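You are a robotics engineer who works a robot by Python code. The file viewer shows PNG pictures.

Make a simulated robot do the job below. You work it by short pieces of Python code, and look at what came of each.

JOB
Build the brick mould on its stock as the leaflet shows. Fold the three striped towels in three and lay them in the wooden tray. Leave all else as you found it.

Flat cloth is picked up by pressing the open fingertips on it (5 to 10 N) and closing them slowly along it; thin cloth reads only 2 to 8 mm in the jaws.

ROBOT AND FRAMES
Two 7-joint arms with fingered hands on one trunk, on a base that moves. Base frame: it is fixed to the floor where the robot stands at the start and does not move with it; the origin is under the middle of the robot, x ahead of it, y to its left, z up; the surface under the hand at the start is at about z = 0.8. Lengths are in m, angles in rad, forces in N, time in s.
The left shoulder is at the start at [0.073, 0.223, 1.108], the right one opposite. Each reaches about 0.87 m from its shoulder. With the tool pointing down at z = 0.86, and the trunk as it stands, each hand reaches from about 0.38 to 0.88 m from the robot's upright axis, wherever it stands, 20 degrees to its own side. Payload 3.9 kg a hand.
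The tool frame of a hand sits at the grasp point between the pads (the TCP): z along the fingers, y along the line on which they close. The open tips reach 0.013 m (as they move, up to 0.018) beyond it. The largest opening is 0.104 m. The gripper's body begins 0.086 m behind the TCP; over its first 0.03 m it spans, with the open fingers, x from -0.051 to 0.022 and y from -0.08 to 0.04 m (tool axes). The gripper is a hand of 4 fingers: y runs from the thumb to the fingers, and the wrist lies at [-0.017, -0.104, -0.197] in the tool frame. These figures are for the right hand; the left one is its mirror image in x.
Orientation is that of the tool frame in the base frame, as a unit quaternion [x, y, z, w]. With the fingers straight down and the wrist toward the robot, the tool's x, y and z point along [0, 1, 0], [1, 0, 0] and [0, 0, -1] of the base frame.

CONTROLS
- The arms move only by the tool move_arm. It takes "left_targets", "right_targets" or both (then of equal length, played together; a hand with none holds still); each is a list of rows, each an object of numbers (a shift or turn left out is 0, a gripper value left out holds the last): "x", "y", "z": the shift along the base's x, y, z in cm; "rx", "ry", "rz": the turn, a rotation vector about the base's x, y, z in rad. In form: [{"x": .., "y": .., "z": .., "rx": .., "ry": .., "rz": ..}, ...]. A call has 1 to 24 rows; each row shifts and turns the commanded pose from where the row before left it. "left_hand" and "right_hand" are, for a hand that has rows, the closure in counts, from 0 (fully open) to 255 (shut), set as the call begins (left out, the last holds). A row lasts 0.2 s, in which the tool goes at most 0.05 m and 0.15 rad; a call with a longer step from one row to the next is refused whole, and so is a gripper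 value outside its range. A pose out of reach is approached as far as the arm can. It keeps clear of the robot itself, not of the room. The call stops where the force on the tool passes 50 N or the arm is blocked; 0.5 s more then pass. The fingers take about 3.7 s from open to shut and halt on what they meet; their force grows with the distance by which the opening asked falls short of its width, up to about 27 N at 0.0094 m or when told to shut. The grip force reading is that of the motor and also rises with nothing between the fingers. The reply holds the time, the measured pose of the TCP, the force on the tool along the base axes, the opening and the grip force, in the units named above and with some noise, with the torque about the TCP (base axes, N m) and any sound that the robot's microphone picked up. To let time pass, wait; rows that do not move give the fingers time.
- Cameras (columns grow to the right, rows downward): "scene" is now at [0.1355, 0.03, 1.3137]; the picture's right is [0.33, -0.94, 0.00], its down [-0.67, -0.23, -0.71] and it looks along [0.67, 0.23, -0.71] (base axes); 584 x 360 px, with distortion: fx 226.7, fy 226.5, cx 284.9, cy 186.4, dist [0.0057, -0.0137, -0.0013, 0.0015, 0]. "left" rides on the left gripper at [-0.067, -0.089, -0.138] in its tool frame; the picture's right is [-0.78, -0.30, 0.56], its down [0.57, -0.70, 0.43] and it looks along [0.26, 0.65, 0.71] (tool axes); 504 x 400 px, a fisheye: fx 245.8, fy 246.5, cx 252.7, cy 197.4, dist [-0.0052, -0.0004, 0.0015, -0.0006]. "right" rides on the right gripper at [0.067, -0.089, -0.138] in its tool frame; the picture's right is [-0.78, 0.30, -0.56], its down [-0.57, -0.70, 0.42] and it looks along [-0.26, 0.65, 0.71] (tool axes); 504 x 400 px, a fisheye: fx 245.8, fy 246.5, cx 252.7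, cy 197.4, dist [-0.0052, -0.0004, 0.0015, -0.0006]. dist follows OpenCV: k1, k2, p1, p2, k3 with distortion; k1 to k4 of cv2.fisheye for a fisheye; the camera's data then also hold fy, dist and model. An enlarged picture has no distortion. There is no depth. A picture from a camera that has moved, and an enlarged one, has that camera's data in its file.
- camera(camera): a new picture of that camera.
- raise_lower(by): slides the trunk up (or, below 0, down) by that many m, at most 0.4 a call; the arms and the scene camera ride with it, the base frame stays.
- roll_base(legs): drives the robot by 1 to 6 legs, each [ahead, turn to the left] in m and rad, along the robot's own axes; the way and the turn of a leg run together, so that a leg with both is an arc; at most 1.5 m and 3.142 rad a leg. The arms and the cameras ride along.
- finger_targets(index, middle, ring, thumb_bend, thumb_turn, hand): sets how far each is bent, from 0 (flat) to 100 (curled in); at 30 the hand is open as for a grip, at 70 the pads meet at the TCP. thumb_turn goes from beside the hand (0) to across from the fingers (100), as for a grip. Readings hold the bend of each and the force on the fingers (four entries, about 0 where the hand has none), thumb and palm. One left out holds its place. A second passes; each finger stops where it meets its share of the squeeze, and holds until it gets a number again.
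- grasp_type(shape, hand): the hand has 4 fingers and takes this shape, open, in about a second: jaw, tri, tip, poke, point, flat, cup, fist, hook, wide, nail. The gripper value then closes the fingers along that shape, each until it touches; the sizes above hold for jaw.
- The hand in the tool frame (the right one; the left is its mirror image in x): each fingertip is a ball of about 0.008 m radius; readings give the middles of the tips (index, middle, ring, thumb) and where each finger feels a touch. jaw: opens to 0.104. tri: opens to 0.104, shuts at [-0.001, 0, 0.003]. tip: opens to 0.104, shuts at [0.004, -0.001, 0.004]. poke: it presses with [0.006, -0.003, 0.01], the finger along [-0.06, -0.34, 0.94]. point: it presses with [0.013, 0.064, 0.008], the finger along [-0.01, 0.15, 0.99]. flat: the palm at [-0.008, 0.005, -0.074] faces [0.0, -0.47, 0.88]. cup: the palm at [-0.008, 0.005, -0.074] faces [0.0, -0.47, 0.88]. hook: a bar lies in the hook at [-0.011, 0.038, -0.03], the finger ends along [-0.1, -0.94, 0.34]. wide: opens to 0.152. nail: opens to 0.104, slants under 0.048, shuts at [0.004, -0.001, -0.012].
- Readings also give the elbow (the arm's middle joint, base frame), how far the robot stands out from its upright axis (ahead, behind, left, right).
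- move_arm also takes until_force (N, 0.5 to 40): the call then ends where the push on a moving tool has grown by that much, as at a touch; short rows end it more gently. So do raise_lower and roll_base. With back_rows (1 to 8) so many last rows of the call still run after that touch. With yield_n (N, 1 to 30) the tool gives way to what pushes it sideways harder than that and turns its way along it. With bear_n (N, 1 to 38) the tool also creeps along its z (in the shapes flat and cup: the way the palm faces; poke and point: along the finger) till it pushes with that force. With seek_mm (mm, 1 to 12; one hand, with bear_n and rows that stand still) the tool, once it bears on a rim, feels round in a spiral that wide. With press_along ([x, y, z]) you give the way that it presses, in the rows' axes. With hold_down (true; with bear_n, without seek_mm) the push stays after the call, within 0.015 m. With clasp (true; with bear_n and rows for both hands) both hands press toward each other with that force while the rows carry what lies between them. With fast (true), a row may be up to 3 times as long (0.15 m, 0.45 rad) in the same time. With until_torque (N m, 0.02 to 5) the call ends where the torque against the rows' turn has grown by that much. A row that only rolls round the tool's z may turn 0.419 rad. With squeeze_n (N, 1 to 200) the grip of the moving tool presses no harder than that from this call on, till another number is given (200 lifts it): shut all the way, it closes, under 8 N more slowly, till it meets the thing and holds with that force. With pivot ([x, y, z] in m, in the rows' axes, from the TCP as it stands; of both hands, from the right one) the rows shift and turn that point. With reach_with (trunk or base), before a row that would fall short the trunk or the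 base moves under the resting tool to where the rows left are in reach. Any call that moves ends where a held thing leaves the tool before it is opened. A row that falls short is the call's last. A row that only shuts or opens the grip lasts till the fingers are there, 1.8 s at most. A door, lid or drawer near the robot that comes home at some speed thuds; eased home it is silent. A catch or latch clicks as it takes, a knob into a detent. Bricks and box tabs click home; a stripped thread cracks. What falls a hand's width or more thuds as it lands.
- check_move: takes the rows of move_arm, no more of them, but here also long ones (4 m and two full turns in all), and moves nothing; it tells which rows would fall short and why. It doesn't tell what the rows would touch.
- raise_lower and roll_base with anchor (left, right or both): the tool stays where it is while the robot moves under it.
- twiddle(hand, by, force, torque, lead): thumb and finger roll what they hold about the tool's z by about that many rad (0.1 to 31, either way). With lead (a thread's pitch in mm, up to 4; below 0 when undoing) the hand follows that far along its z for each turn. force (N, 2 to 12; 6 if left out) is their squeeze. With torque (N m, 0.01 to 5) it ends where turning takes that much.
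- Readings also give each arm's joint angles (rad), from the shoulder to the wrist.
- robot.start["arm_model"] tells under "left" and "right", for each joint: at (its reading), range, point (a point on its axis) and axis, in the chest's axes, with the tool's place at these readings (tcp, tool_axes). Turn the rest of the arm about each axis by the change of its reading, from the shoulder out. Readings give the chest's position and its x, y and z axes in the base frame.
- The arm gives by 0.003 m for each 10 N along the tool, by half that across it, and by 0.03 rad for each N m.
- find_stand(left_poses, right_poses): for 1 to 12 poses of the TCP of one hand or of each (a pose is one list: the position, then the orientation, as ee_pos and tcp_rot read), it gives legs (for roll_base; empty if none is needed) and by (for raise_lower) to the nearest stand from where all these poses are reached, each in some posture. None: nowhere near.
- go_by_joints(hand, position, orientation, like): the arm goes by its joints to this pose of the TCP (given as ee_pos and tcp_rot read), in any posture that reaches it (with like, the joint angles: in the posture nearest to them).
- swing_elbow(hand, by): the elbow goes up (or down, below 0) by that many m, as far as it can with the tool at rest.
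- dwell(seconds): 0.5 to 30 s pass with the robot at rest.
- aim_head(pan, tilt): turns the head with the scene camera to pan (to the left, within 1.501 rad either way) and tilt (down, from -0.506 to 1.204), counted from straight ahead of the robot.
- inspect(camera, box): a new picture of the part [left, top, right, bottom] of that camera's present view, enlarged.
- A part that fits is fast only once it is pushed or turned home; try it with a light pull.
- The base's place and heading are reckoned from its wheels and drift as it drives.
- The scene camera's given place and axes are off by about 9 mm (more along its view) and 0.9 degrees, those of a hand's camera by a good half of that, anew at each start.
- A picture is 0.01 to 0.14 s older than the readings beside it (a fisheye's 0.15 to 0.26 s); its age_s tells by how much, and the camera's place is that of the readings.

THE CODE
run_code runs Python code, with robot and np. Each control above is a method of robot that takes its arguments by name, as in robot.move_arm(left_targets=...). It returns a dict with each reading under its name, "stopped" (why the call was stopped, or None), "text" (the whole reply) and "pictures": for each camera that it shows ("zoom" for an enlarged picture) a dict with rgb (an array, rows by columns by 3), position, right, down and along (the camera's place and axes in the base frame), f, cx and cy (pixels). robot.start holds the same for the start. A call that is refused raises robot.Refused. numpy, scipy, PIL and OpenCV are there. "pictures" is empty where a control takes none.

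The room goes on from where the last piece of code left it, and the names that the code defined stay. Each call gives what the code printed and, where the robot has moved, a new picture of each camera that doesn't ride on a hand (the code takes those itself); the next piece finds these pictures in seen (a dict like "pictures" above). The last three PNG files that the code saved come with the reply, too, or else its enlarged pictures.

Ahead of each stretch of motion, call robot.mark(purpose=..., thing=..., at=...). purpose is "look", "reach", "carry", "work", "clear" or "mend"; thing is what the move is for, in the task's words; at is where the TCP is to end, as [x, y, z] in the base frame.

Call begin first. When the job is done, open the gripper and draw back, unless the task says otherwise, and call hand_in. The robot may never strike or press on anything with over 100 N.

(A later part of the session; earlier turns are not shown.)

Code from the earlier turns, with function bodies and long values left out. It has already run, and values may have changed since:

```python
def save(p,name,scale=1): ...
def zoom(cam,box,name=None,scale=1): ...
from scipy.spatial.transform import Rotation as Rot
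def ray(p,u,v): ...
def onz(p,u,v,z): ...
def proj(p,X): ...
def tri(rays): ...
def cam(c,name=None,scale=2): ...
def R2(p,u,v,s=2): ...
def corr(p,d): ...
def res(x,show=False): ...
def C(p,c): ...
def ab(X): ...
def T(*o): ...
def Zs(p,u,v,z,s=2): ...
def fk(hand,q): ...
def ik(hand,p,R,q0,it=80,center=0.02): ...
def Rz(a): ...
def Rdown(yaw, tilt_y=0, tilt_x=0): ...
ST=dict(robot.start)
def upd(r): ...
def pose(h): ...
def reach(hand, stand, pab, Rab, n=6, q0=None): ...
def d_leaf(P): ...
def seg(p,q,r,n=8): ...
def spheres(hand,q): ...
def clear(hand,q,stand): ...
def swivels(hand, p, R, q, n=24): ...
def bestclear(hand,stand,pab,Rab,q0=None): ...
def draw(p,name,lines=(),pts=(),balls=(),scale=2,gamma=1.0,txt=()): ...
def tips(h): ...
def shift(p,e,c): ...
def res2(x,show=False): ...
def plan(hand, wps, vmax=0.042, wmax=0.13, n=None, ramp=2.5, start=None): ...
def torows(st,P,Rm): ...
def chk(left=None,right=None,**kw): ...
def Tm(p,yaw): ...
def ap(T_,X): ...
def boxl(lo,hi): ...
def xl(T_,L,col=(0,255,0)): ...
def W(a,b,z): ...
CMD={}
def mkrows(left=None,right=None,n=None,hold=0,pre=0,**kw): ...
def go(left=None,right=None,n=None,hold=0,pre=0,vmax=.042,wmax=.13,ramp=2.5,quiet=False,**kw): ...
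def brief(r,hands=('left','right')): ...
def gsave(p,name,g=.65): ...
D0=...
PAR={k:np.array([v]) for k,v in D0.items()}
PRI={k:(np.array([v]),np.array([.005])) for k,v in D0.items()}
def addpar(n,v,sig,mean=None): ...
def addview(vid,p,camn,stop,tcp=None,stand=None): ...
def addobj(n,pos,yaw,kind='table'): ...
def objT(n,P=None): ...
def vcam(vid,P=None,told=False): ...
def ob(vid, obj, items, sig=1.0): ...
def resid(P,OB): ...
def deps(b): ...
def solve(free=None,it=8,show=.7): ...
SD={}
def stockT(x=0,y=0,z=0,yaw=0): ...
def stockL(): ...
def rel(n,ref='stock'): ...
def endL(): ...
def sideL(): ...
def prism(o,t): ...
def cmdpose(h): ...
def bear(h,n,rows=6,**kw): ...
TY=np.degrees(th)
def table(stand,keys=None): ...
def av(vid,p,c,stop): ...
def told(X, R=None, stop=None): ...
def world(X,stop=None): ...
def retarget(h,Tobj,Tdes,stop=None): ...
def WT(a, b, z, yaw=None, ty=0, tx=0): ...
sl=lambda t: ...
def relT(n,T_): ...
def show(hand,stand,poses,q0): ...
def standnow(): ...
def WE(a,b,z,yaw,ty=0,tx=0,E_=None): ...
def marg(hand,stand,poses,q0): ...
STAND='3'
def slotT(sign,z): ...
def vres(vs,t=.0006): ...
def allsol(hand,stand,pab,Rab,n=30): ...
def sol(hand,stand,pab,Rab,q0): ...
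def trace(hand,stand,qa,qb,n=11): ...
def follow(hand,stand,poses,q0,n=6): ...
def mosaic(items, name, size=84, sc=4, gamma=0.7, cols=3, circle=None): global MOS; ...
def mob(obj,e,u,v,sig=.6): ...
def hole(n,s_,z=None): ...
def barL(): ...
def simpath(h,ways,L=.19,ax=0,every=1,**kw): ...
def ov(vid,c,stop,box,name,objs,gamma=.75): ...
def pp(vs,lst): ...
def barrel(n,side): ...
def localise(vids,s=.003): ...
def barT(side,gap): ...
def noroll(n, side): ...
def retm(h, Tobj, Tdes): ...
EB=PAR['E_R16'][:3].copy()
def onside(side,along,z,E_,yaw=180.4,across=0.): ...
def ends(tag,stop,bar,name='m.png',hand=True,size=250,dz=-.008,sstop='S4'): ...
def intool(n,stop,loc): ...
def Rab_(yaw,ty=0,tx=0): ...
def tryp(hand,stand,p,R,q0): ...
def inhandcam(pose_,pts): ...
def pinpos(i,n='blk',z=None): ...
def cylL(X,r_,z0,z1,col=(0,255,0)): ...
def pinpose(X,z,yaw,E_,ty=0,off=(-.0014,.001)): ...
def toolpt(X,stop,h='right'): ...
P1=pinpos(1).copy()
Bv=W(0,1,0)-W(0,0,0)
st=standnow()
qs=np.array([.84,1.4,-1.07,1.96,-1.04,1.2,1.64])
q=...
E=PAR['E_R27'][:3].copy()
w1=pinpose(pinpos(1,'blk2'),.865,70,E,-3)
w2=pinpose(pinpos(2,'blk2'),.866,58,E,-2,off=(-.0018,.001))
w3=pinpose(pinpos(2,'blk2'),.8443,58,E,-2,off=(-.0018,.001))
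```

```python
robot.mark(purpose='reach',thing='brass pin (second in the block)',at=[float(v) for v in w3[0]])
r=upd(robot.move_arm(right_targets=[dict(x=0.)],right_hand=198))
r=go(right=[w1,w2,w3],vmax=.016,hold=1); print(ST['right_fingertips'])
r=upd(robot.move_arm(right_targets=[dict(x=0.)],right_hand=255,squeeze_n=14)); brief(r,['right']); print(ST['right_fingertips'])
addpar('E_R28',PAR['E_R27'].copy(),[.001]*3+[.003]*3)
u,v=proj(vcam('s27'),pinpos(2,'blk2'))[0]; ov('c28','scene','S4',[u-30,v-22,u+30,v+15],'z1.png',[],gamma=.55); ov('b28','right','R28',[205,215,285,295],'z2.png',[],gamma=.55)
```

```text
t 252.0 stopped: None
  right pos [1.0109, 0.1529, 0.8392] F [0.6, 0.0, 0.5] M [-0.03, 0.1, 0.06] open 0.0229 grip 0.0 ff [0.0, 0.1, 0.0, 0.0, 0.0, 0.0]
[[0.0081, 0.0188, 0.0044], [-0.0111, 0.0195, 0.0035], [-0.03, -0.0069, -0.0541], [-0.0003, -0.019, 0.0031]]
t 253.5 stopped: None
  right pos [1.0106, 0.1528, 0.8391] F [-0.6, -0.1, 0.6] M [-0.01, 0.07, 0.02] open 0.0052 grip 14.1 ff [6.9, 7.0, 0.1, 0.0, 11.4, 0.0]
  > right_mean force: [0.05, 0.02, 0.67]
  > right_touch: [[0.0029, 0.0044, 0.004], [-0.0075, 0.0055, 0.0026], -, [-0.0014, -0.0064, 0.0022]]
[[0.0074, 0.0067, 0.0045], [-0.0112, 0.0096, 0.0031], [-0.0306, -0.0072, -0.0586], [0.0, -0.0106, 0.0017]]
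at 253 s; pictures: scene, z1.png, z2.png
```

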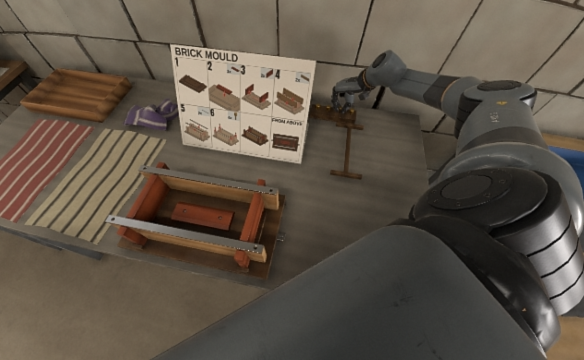

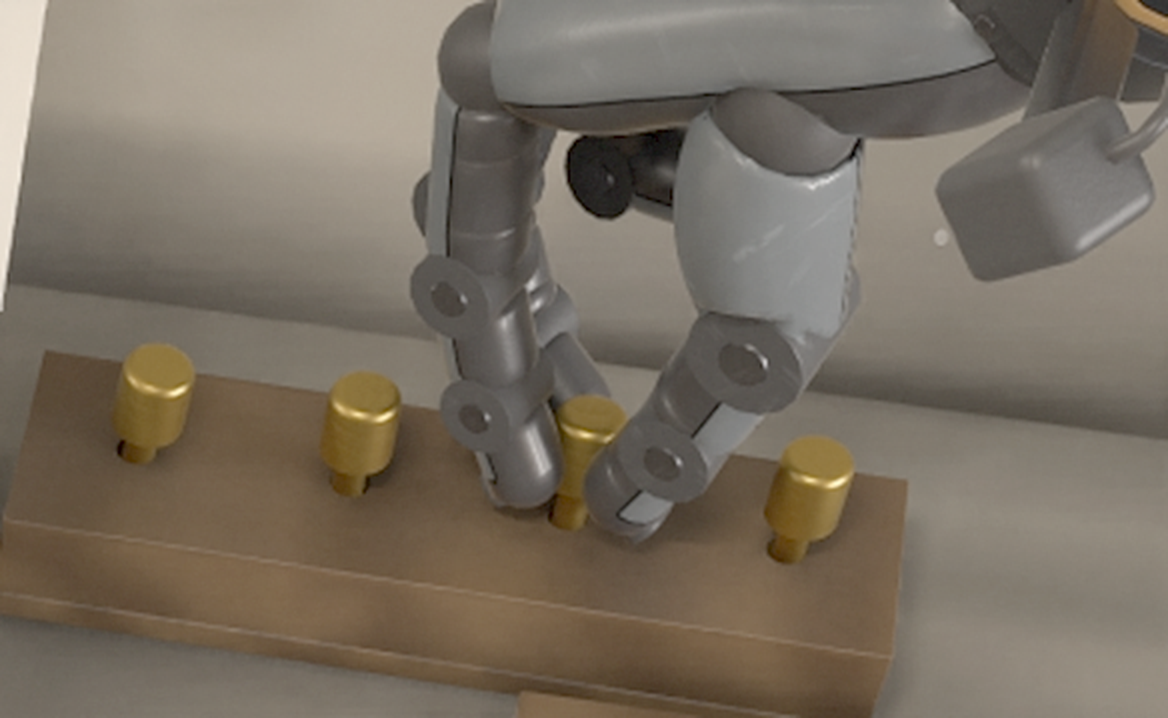

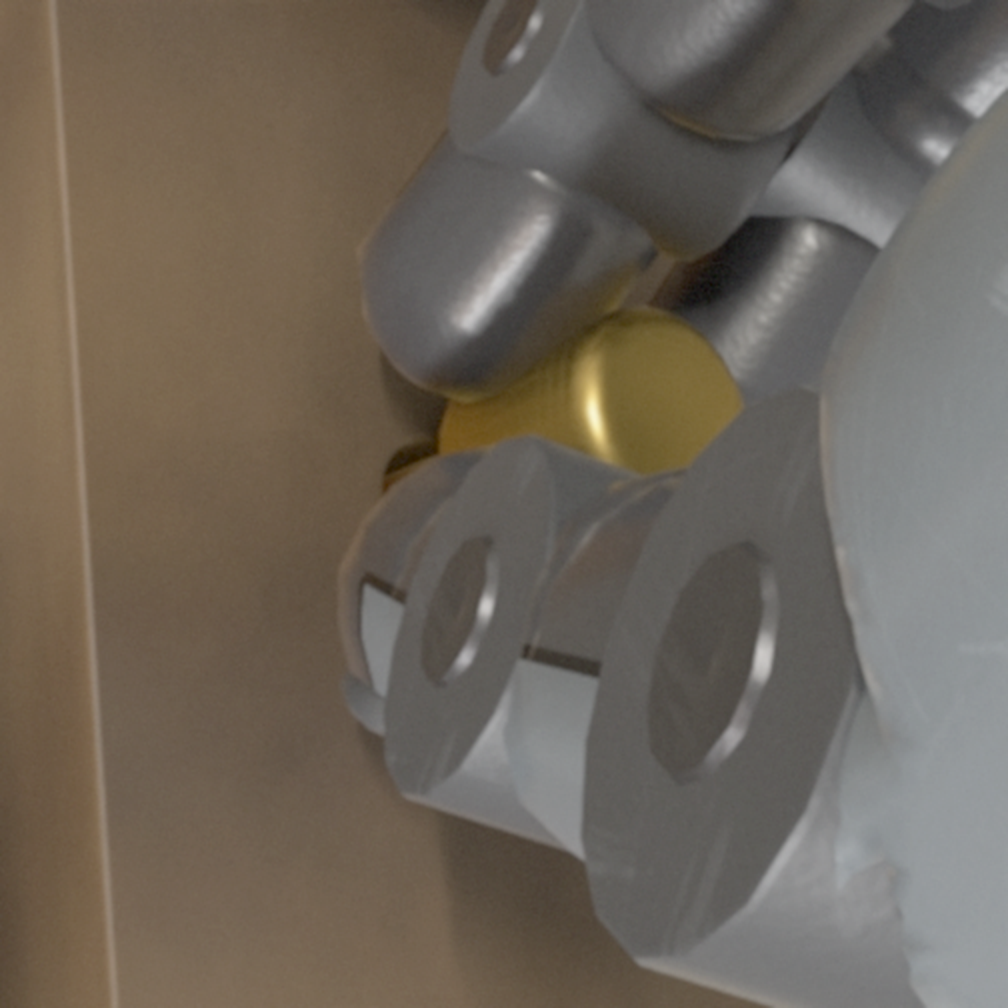

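```python
Hs=hole('sB',-1)
robot.mark(purpose='carry',thing='brass pin into the back strip\'s right hole',at=[float(v) for v in pinpose(Hs,.928,140,EB)[0]])
x,Rc=cmdpose('right'); r=go(right=[(x+[0,0,.048],Rc)],vmax=.012,ramp=2); print(ST['right_fingertips'])
addpar('E_R29',PAR['E_R27'].copy(),[.001]*3+[.003]*3)
u,v=proj(vcam('s27'),pinpos(2,'blk2')+[0,0,.02])[0]; ov('c29','scene','S4',[u-30,v-19,u+30,v+18],'z1.png',[],gamma=.55); ov('b29','right','R29',[200,220,270,290],'z2.png',[],gamma=.55)
```

```text
t 255.0 stopped: None
  right pos [1.0108, 0.1524, 0.8872] F [0.2, 0.0, 0.0] M [-0.01, 0.04, 0.02] open 0.0048 grip 14.1 ff [6.8, 7.6, 0.0, 0.0, 11.4, 0.0]
  > right_touch: [[0.003, 0.0041, 0.0042], [-0.0078, 0.0063, 0.0038], -, [-0.0018, -0.0062, 0.0017]]
[[0.0074, 0.0067, 0.0045], [-0.0112, 0.0096, 0.0031], [-0.0302, -0.0047, -0.0641], [0.0, -0.0106, 0.0017]]
at 255 s; pictures: scene, z1.png, z2.png
```

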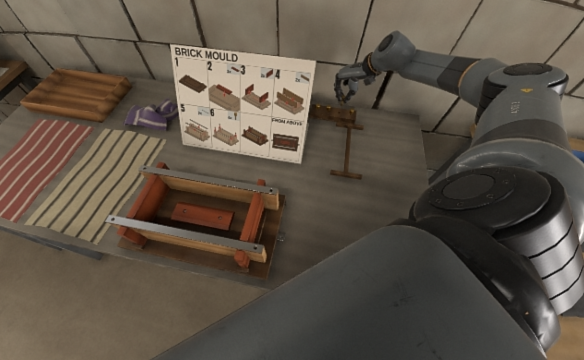

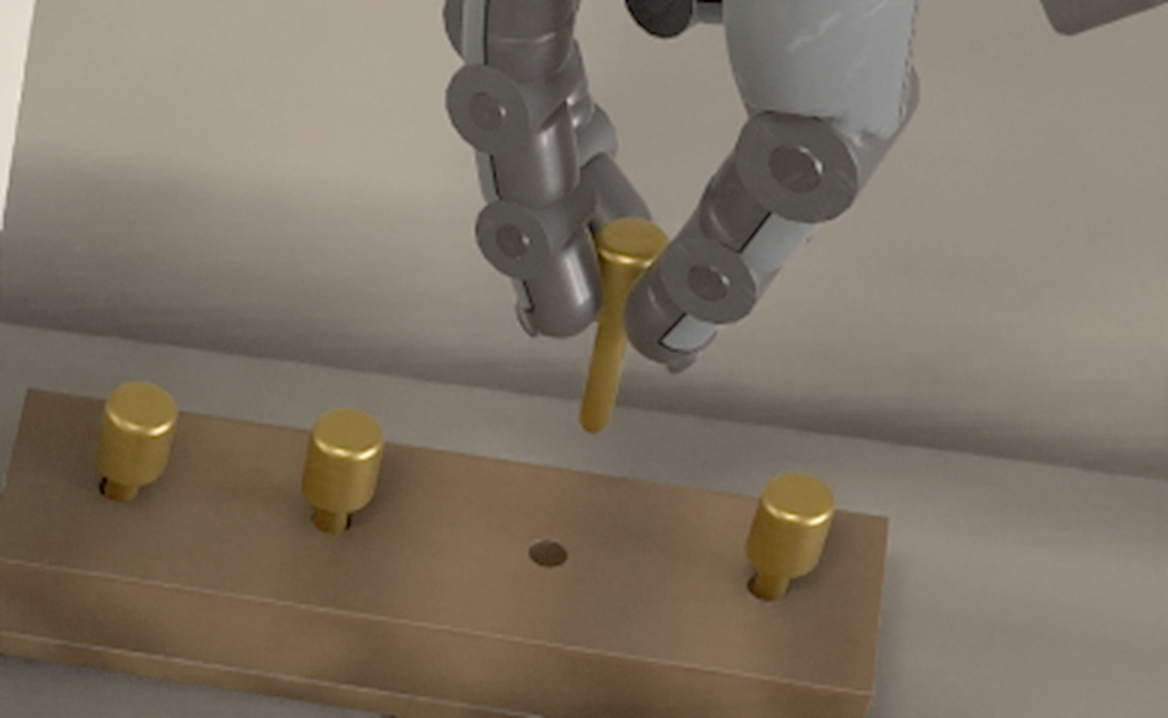

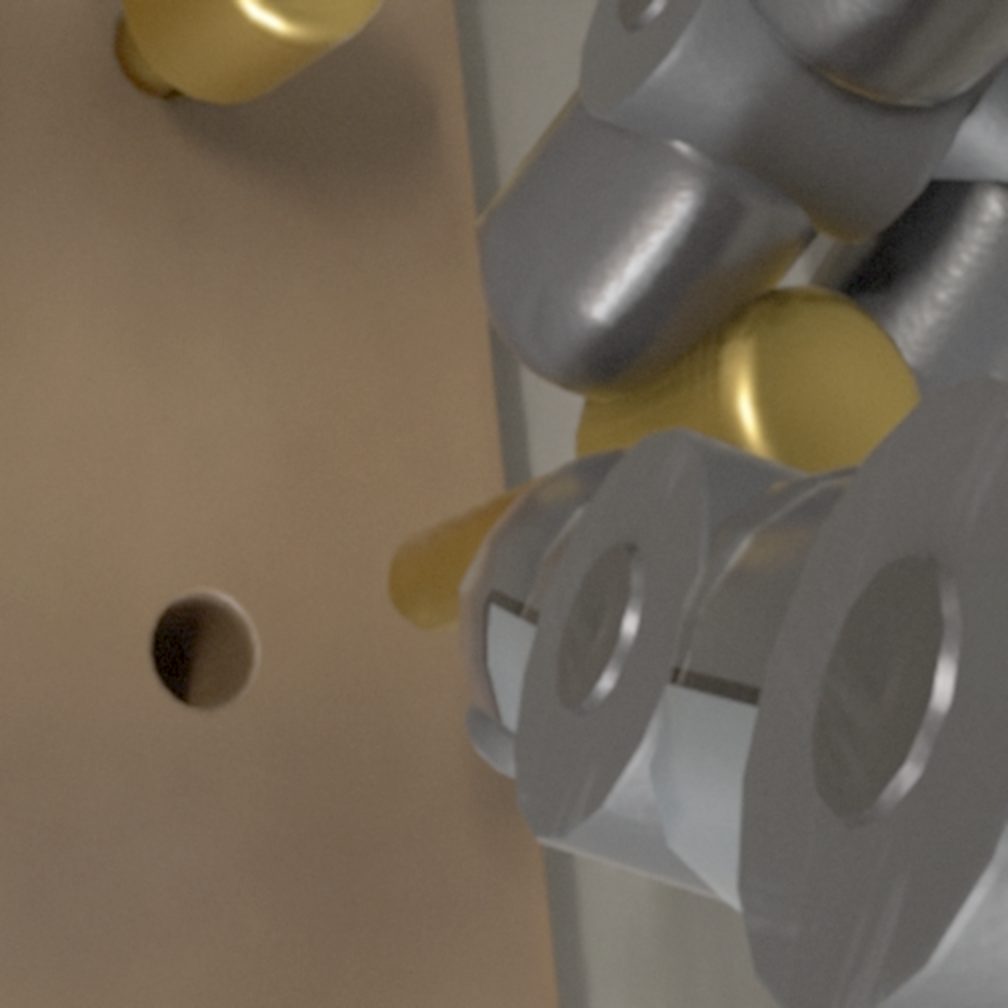

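```python
D0['nL']=.040; addpar('nL',[.040],[.002])
addobj('pinA',pinpos(2,'blk2')+[0,0,.048],0,'free'); PRI['O_pinA'][1][5]=1e-4
addobj('blk3',objT('blk2')[0],np.degrees(PAR['O_blk2'][5]),'table')
ob('c29','pinA',{'0,0,0':(632,241),'0,0,-nL':(595,417)}); ob('b29','pinA',{'0,0,0':(826,381),'0,0,-nL':(432,583)})
ob('c29','blk3',{'-.5*qS,0,qH':(548,553),'qL,-qW,qH':(27,390),'-qL,-qW,qH':(888,518),'-qL,qW,qH':(870,693)}); ob('b29','blk3',{'-.5*qS,0,qH':(206,650),'-qL,-qW,qH|qL,-qW,qH':(556,1000)}); ob('b29','blk3',{'-qL,-qW,qH|qL,-qW,qH':(456,10)})
solve(free=['O_pinA','O_blk3','E_R29','nL'],show=.4); print(PAR['nL'],PAR['E_R29'].round(4),rel('blk3','blk2'))
def pinhand(n,stop):
    T_=objT(n); top=toolpt(T_[0],stop); tip=toolpt(ap(T_,[0,0,-PAR['nL'][0]]),stop); print('top',top.round(4),'tip',tip.round(4),'lean deg',np.degrees((tip-top)[:2]/(tip-top)[2]).round(1)); return top,tip
top,tip=pinhand('pinA','R29'); print(np.degrees(PAR['O_pinA'][3:5]).round(1))
def pintarget(top,tip,X,yaw,E_):
    # told pose that stands the held pin upright with its tip at X (world); E_: position and rotation error
    R0_=Rdown(TY+yaw); ax=(tip-top)/np.linalg.norm(tip-top); v=np.cross(R0_@ax,[0,0,-1]); Rw=Rot.from_rotvec(v).as_matrix()@R0_
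    p,R_=told(X-Rw@tip,Rw); return p-E_[:3],Rot.from_rotvec(-E_[3:]).as_matrix()@R_
E6=PAR['E_R18'].copy(); print(E6.round(4))
Xh=hole('sB',-1)+[0,0,PAR['bT'][0]]
tgt=pintarget(top,tip,Xh+[0,0,.006],140,E6)
ways=[WE(.97,-.075,.92,62),WE(.82,-.085,.97,84),WE(.66,.0,.99,122),(tgt[0]+[.008,-.004,.015],tgt[1]),tgt]
simpath('right',ways,L=.02,every=2)
```

```text
n 11 rms mm 0.39 [('c29', 'pinA', '0,0,0', np.float64(0.7)), ('c29', 'pinA', '0,0,-nL', np.float64(0.5)), ('c29', 'blk3', 'qL,-qW,qH', np.float64(0.7)), ('c29', 'blk3', '-qL,qW,qH', np.float64(0.5))]
[0.0388] [-0.0054 -0.0014  0.0037  0.0001  0.009   0.0017] (array([ 0.3, -0.6, -0.1]), array([ 0.01, -0.  ,  0.  ]))
top [-0.0033  0.0019 -0.0056] tip [-0.0025 -0.0002  0.0331] lean deg [ 1.2 -3.1]
[-3.5  0.7]
[ 0.0023 -0.0039 -0.0005 -0.0079  0.005   0.0006]
rows 16
[ 1.008 -0.067  0.894] leaf 0.175 m 0.92 [0.122 0.021 0.107] e 0.000 [ 0.68  1.42 -1.14  1.   -0.73  0.67  2.08]
[ 0.949 -0.078  0.926] leaf 0.132 m 0.91 [0.089 0.082 0.138] e 0.000 [ 0.6   1.65 -1.15  1.32 -0.6   0.65  1.99]
[ 0.875 -0.087  0.953] leaf 0.116 m 0.68 [0.069 0.158 0.165] e 0.000 [ 0.44  1.89 -1.08  1.64 -0.42  0.63  1.76]
[ 0.803 -0.078  0.969] leaf 0.118 m 0.50 [0.07  0.22  0.181] e 0.000 [ 0.38  2.06 -1.07  1.89 -0.29  0.64  1.53]
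[ 0.742 -0.051  0.979] leaf 0.122 m 0.47 [0.099 0.256 0.191] e 0.000 [ 0.41  2.09 -1.04  2.03 -0.37  0.7   1.47]
[ 0.685 -0.014  0.985] leaf 0.150 m 0.41 [0.153 0.286 0.197] e 0.000 [ 0.42  2.02 -0.93  2.11 -0.56  0.78  1.54]
[0.632 0.037 0.982] leaf 0.192 m 0.40 [0.182 0.316 0.193] e 0.000 [ 0.45  1.76 -0.8   2.12 -0.85  0.89  1.73]
[0.594 0.086 0.966] leaf 0.220 m 0.45 [0.179 0.338 0.176] e 0.000 [ 0.62  1.5  -0.91  2.06 -1.04  0.98  1.81]
[0.59  0.089 0.954] leaf 0.218 m 0.45 [0.176 0.342 0.164] e 0.000 [ 0.64  1.48 -0.96  2.06 -1.06  0.95  1.81]
at 255 s; pictures: none, as the robot has not moved
```

```python
r=go(right=ways,vmax=.038,wmax=.12,ramp=3); print(ST['right_fingertips'])
addpar('E_R30',E6.copy(),[.002]*3+[.004]*3)
def pinviews(tag,stop,Xh,sstop='S4'):
    ps=cam('scene'); av('_s',ps,'scene',sstop); u,v=proj(vcam('_s'),Xh+[0,0,.015])[0]; ov(tag+'s','scene',sstop,[u-30,v-19,u+30,v+18],'z1.png',[],gamma=.6)
    pr=cam('right'); av('_r',pr,'right',stop); u,v=proj(vcam('_r'),Xh+[0,0,.015])[0]; ov(tag+'h','right',stop,[u-40,v-40,u+40,v+40],'z2.png',[],gamma=.6)
pinviews('p30','R30',Xh)
```

```text
t 258.9 stopped: None
  right pos [0.5589, 0.2102, 0.9542] F [-1.5, -0.5, -3.3] M [0.12, 0.02, -0.12] open 0.0048 grip 14.3 ff [6.7, 7.7, 0.0, 0.0, 11.4, 0.0]
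  > right_touch: [[0.003, 0.004, 0.0044], [-0.0078, 0.0058, 0.0029], -, [-0.002, -0.0068, 0.0031]]
[[0.0074, 0.0067, 0.0045], [-0.0112, 0.0096, 0.0031], [-0.0302, -0.0047, -0.0641], [0.0, -0.0106, 0.0017]]
at 259 s; pictures: scene, z1.png, z2.png
```

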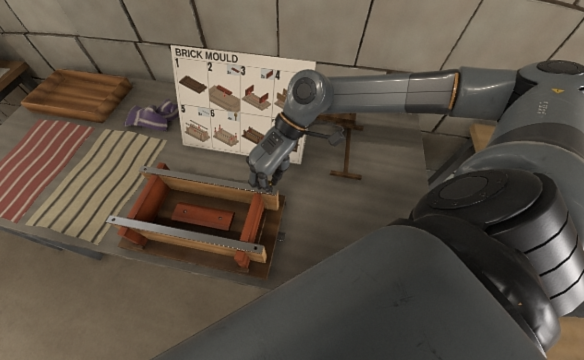

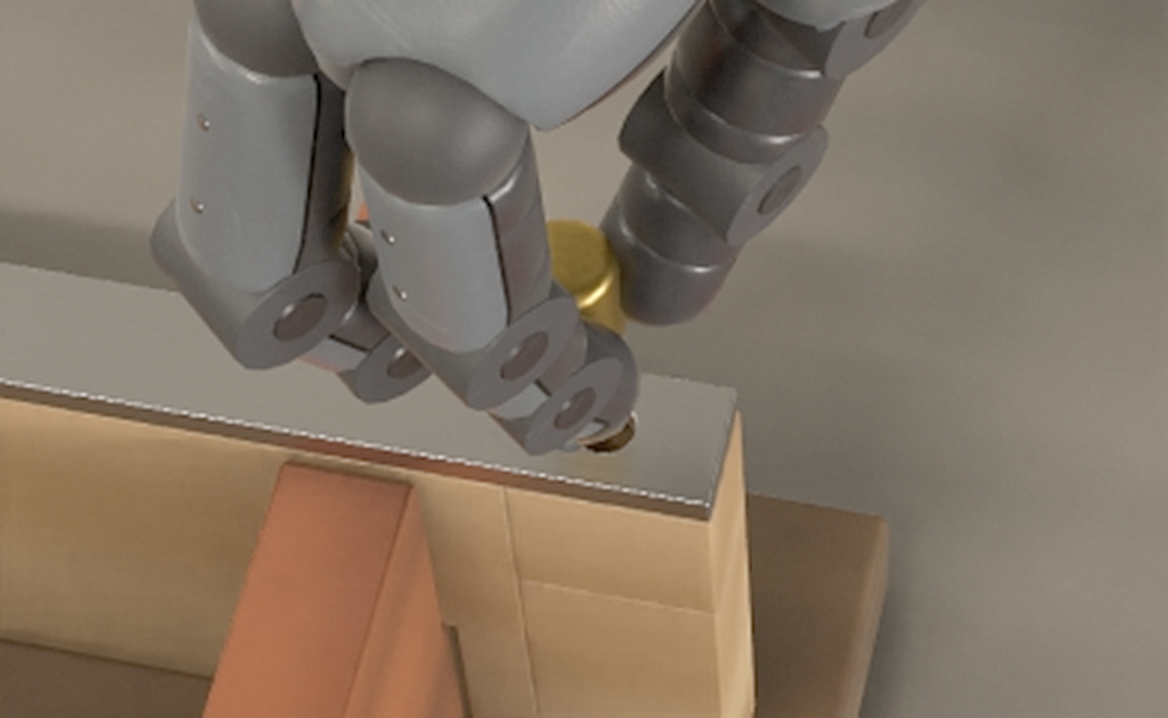

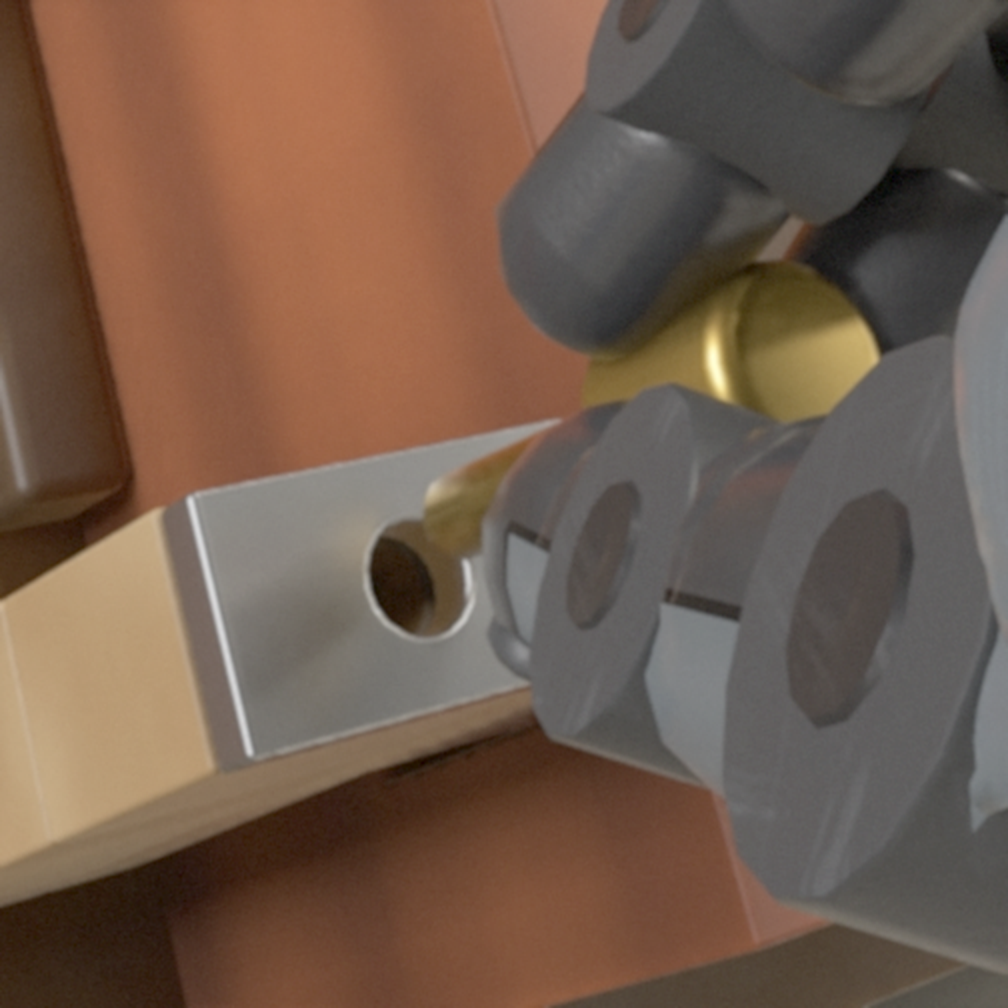

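```python
x,Rc=pose('right'); Xw=world(x,'R30'); Rw=Rz(PAR['B_3'][2])@Rot.from_rotvec(PAR['E_R30'][3:]).as_matrix()@Rc
addobj('pinB',Xw+Rw@top,0,'free'); PRI['O_pinB'][1][3:]=[.03,.03,1e-4]
ob('p30s','pinB',{'0,0,0':(568,263)},1.5); ob('p30h','pinB',{'0,0,0':(796,345),'0,0,-nL':(463,517)})
ob('p30h','barA2',{'-gS,0,bZ':(419,578),'-bL,bW,bZ':(188,496),'-bL,-bW,bZ':(252,757),'-bL,bW,bZ|bL,bW,bZ':(555,419),'-bL,-bW,bZ|bL,-bW,bZ':(525,685)})
ob('p30s','barA2',{'-bL,bW,bZ':(709,506),'-bL,-bW,bZ':(738,390)})
pr=cam('right'); av('r30',pr,'right','R30'); draw(vcam('r30'),'r.png',pts=[ap(objT(o),eval('('+e+')',{k:PAR[k][0] for k in D0})) for o,e in[('barB2','-gS,0,bZ'),('barB2','gS,0,bZ'),('stock','sW,-sL,sH'),('stock','-sW,-sL,sH'),('eR2','eL,-eT,eH'),('eR2','-eL,-eT,eH')]],gamma=.6)
solve(free=['O_pinB','E_R30'],show=.4); print(PAR['E_R30'].round(4),SD['O_pinB'].round(4)); t2,p2=pinhand('pinB','R30')
def pinoff(n,bar,s_):
    T_=objT(n); X=ap(objT(bar),[s_*PAR['gS'][0],0,PAR['bZ'][0]]); tp=ap(T_,[0,0,-PAR['nL'][0]]); print('tip - hole (a,b,z) mm',((ab(tp)-ab(X))*1000).round(1),'lean',np.degrees(PAR['O_'+n][3:5]).round(1)); return tp,X
pinoff('pinB','barA2',-1)
mosaic([('p30a','right','R30',ap(objT('barB2'),[-.18,0,.0186])),('p30b','right','R30',ap(objT('stock'),[-.1185,-.2036,.0203]))],'m.png',size=200,sc=2)
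```

```text
n 8 rms mm 0.15 []
[-0.0001 -0.0043  0.0002 -0.0084  0.0057  0.0012] [0.0003 0.0005 0.0008 0.0113 0.0102 0.0001]
top [-0.0046  0.0025 -0.004 ] tip [-0.0039  0.0001  0.0347] lean deg [ 1.1 -3.5]
tip - hole (a,b,z) mm [-2.7  1.8  4.9] lean [-0.1 -0.3]
at 259 s; pictures: r.png, m.png
```

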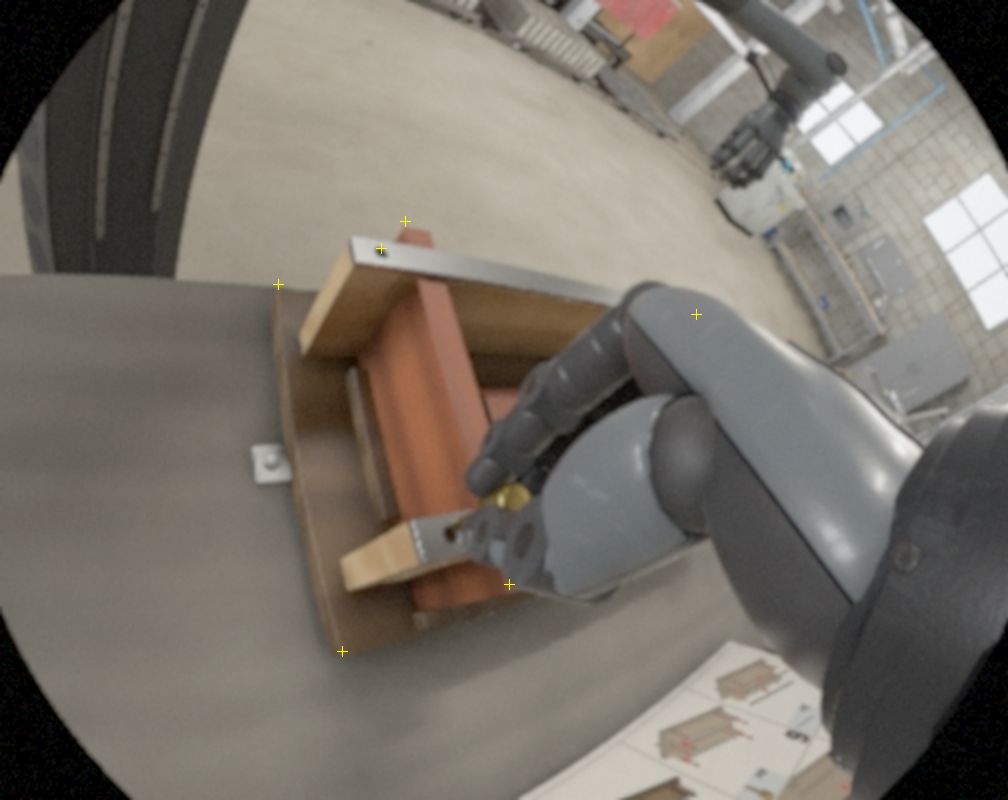

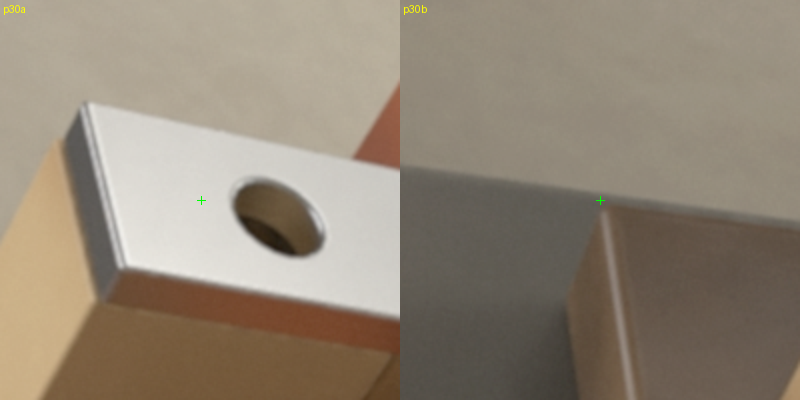

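```python
mob('barB2','-gS,0,bZ',279,216); mob('barB2','-bL,bW,bZ',86,102); mob('barB2','-bL,-bW,bZ',121,267); mob('stock','-sW,-sL,sH',603,206,1.5)
solve(free=['O_pinB','E_R30'],show=.5); tp,X=pinoff('pinB','barA2',-1)
def dvec(v): return Rz(-PAR['B_'+STAND][2])@np.array(v,float)
Xt=.4*X+.6*(hole('sB',-1)+[0,0,PAR['bT'][0]]); d=dvec(Xt+[0,0,.003]-tp); print(d)
x,Rc=cmdpose('right'); r=go(right=[(x+d,Rc)],n=2,quiet=True)
r=upd(robot.move_arm(right_targets=[dict(z=-.2)]*6+[dict(z=-.3)]*4,until_force=3)); brief(r,['right']); CMD.pop('right',None); print(x+d,ST['right_fingertips'])
pinviews('p31','R30',Xh)
```

```text
n 12 rms mm 0.22 []
tip - hole (a,b,z) mm [-2.7  1.8  4.9] lean [-0.2 -0.3]
[ 0.0026 -0.0011 -0.0019]
t 262.3 stopped: stopped in row 10 (right hand): the force on the tool changed by as much as was asked; the commanded pose now lies on the row's line, as far along as the tool got
  right pos [0.5613, 0.2092, 0.9303] F [0.1, 0.2, 0.8] M [-0.03, -0.01, 0.0] open 0.0048 grip 14.2 ff [6.7, 8.0, 0.1, 0.1, 12.8, 0.0]
  > right_touch: [[0.0026, 0.0042, 0.0046], [-0.0077, 0.0067, 0.0033], -, [-0.0014, -0.0061, 0.004]]
[0.5618 0.209  0.9524] [[0.0074, 0.0067, 0.0045], [-0.0112, 0.0096, 0.0031], [-0.0302, -0.0047, -0.0641], [0.0, -0.0106, 0.0017]]
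at 262 s; pictures: scene, z1.png, z2.png
```

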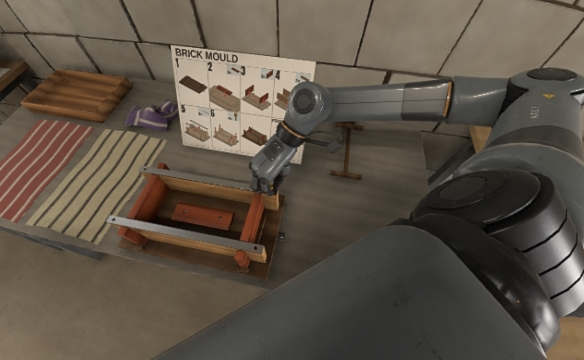

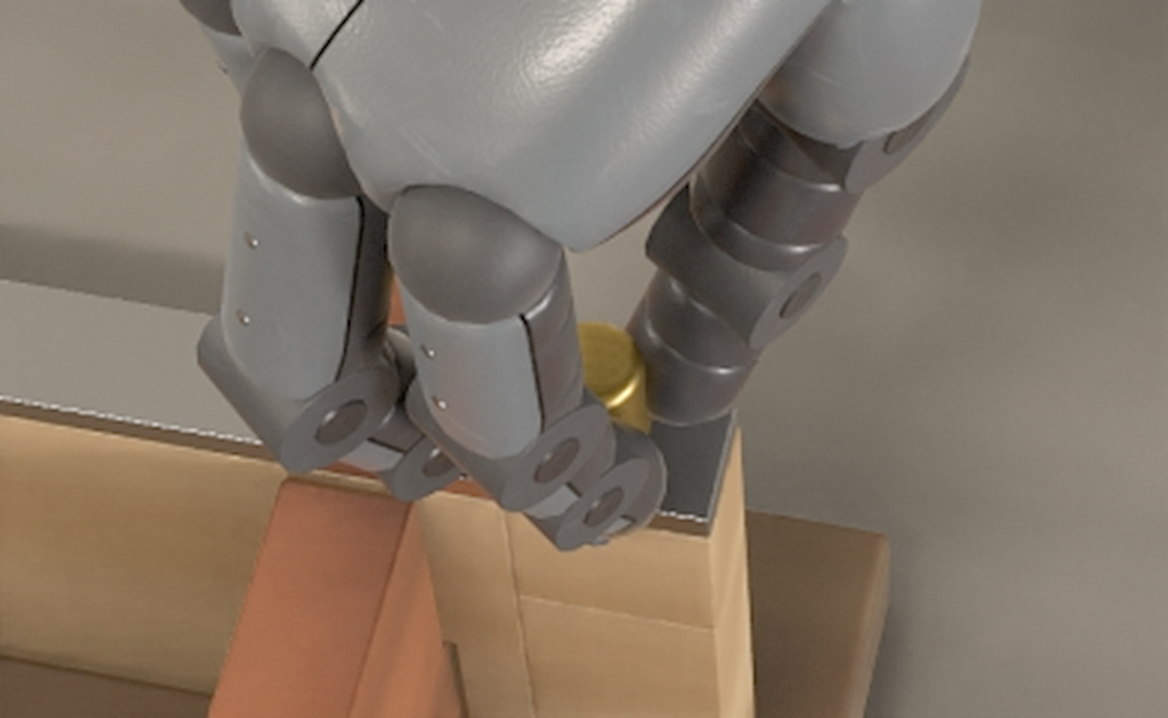

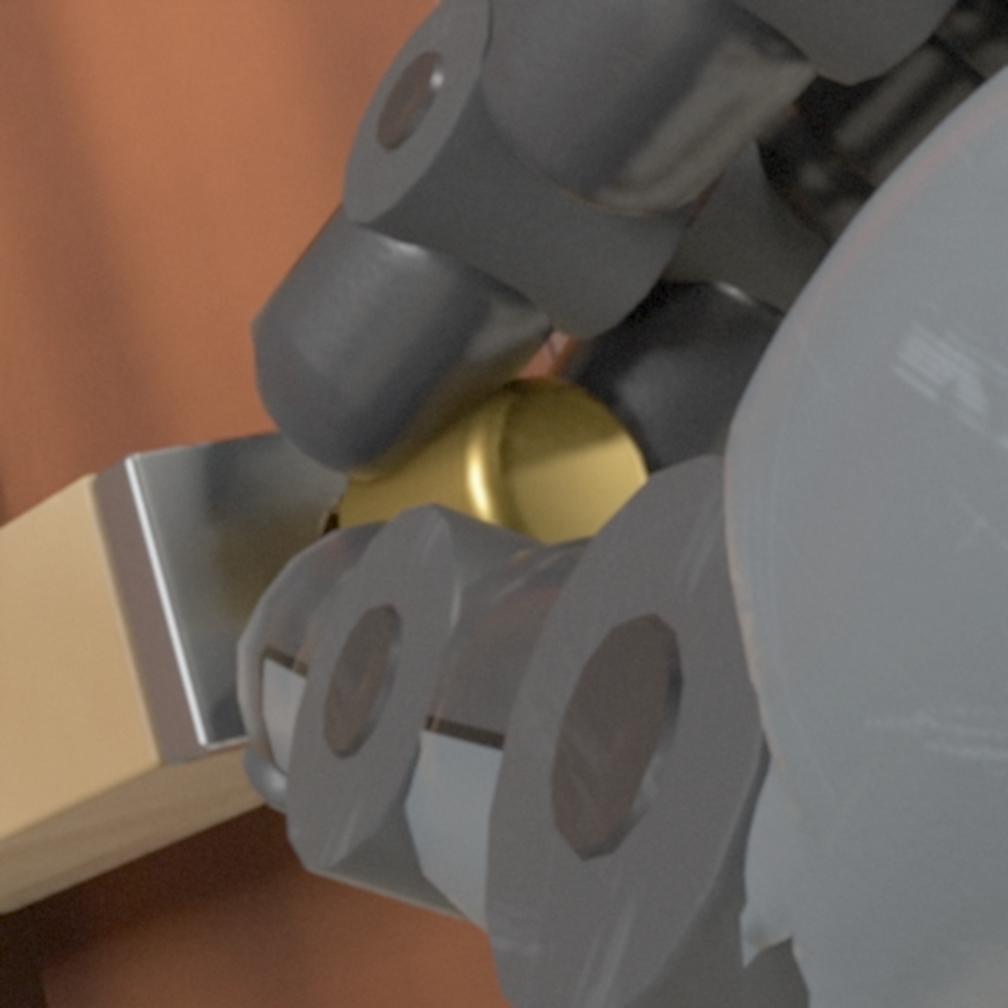

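```python
r=upd(robot.move_arm(right_targets=[dict(x=0.)],right_hand=210)); brief(r,['right'])
addpar('E_R32',PAR['E_R30'].copy(),[.0005]*3+[.002]*3)
pinviews('p32','R32',Xh-[0,0,.01])
for v,n_ in(('p32s','z1.png'),('p32h','z2.png')): draw(vcam(v),n_,lines=cylL(Xh,.007,Xh[2],Xh[2]+.0135),gamma=.6)
```

```text
t 263.8 stopped: None
  right pos [0.5617, 0.2085, 0.9305] F [0.1, 0.3, 0.1] M [-0.05, 0.0, 0.02] open 0.0192 grip 0.0 ff [0.0, 0.1, 0.1, 0.0, 0.1, 0.0]
  > right_mean force: [-0.06, 0.18, 0.17]
at 264 s; pictures: scene, z1.png, z2.png
```

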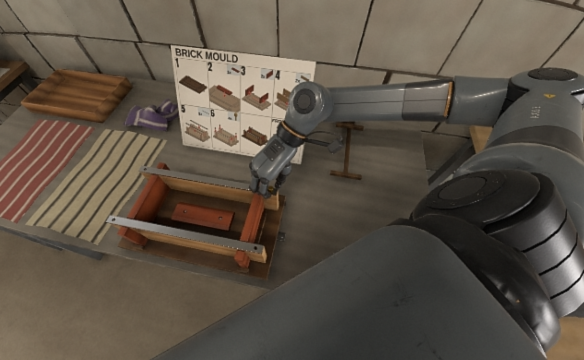

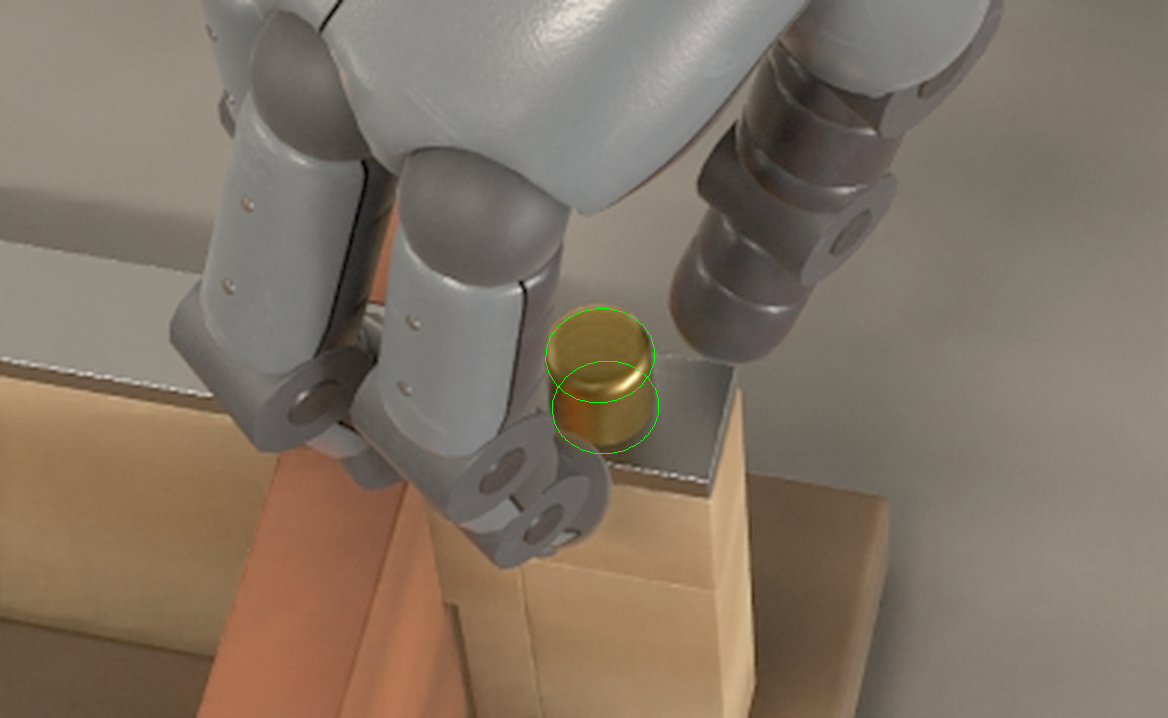

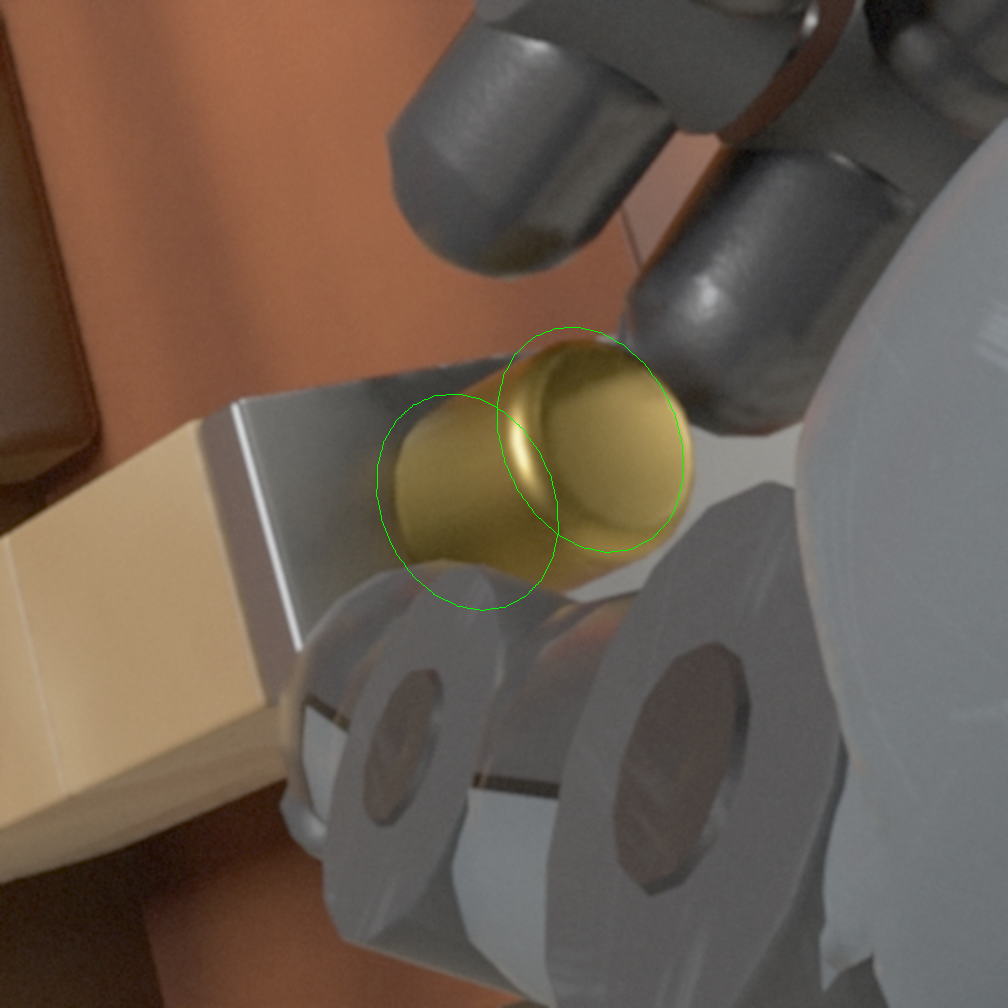

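```python
addobj('pinC',Xh+[0,0,.0135],0,'flat'); PRI['O_pinC'][1][5]=1e-4
ob('p32s','pinC',{'0,0,0':(598,349)}); ob('p32h','pinC',{'0,0,0':(603,446)})
ob('p32h','barA2',{'-bL,bW,bZ':(234,402)}); ob('p32h','sB',{'-gL,gT,gH':(196,419),'-gL,-gT,gH':(266,707)}); ob('p32s','barA2',{'-bL,bW,bZ':(710,483),'-bL,-bW,bZ':(738,366)})
solve(free=['O_pinC','E_R32'],show=.4); print('head top over strip',(objT('pinC')[0]-Xh)*1000, toolpt(objT('pinC')[0],'R32').round(4))
def pressT(Xtop,h,stop,off=(-.001,.0015)):
    x,Rc=pose('right'); Rw=Rz(PAR['B_'+STAND][2])@Rot.from_rotvec(PAR['E_'+stop][3:]).as_matrix()@Rc
    return told(Xtop-Rw@np.array([off[0],off[1],h]),stop=stop),Rc
robot.mark(purpose='work',thing='press the brass pin home',at=[float(v) for v in pressT(objT('pinC')[0],.011,'R32')[0]])
r=go(right=[pressT(objT('pinC')[0],.016,'R32')],n=2,quiet=True)
r=upd(robot.move_arm(right_targets=[dict(x=0.)],right_hand=255,squeeze_n=20)); brief(r,['right']); print(ST['right_fingertips'])
r=upd(robot.move_arm(right_targets=[dict(x=0.)]*7,bear_n=15)); brief(r,['right']); CMD.pop('right',None); print(ST['right_fingertips'])
pinviews('p33','R32',Xh-[0,0,.01])
for v,n_ in(('p33s','z1.png'),('p33h','z2.png')): draw(vcam(v),n_,lines=cylL(objT('pinC')[0],.007,Xh[2],objT('pinC')[0][2]),gamma=.6)
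```

```text
n 5 rms mm 0.21 []
head top over strip [ 0.7716  0.6093 13.2984] [-0.0058  0.0025  0.0026]
t 266.0 stopped: None
  right pos [0.5627, 0.212, 0.9437] F [0.2, 0.0, -0.1] M [0.0, 0.03, -0.01] open 0.0 grip 12.1 ff [0.0, 0.0, 0.1, 0.0, 0.1, 0.0]
  > right_mean force: [0.12, 0.06, -0.1]
[[0.0072, 0.0052, 0.0039], [-0.0107, 0.0041, 0.0041], [-0.0305, -0.0062, -0.0533], [0.0002, -0.0083, 0.0025]]
t 267.9 stopped: None
  right pos [0.5624, 0.2129, 0.9406] F [1.7, -3.5, 13.9] M [-0.09, -0.02, -0.01] open 0.0 grip 16.9 ff [0.0, 0.0, 0.1, 0.1, 27.7, 0.1]
  > right_mean force: [0.95, -2.19, 12.94]
  > right_touch: [-, -, -, [0.0001, -0.0035, 0.0057]]
[[0.0066, 0.0047, 0.004], [-0.011, -0.0001, 0.0025], [-0.0302, -0.0051, -0.0616], [0.0004, -0.0045, 0.0016]]
at 268 s; pictures: scene, z1.png, z2.png
```

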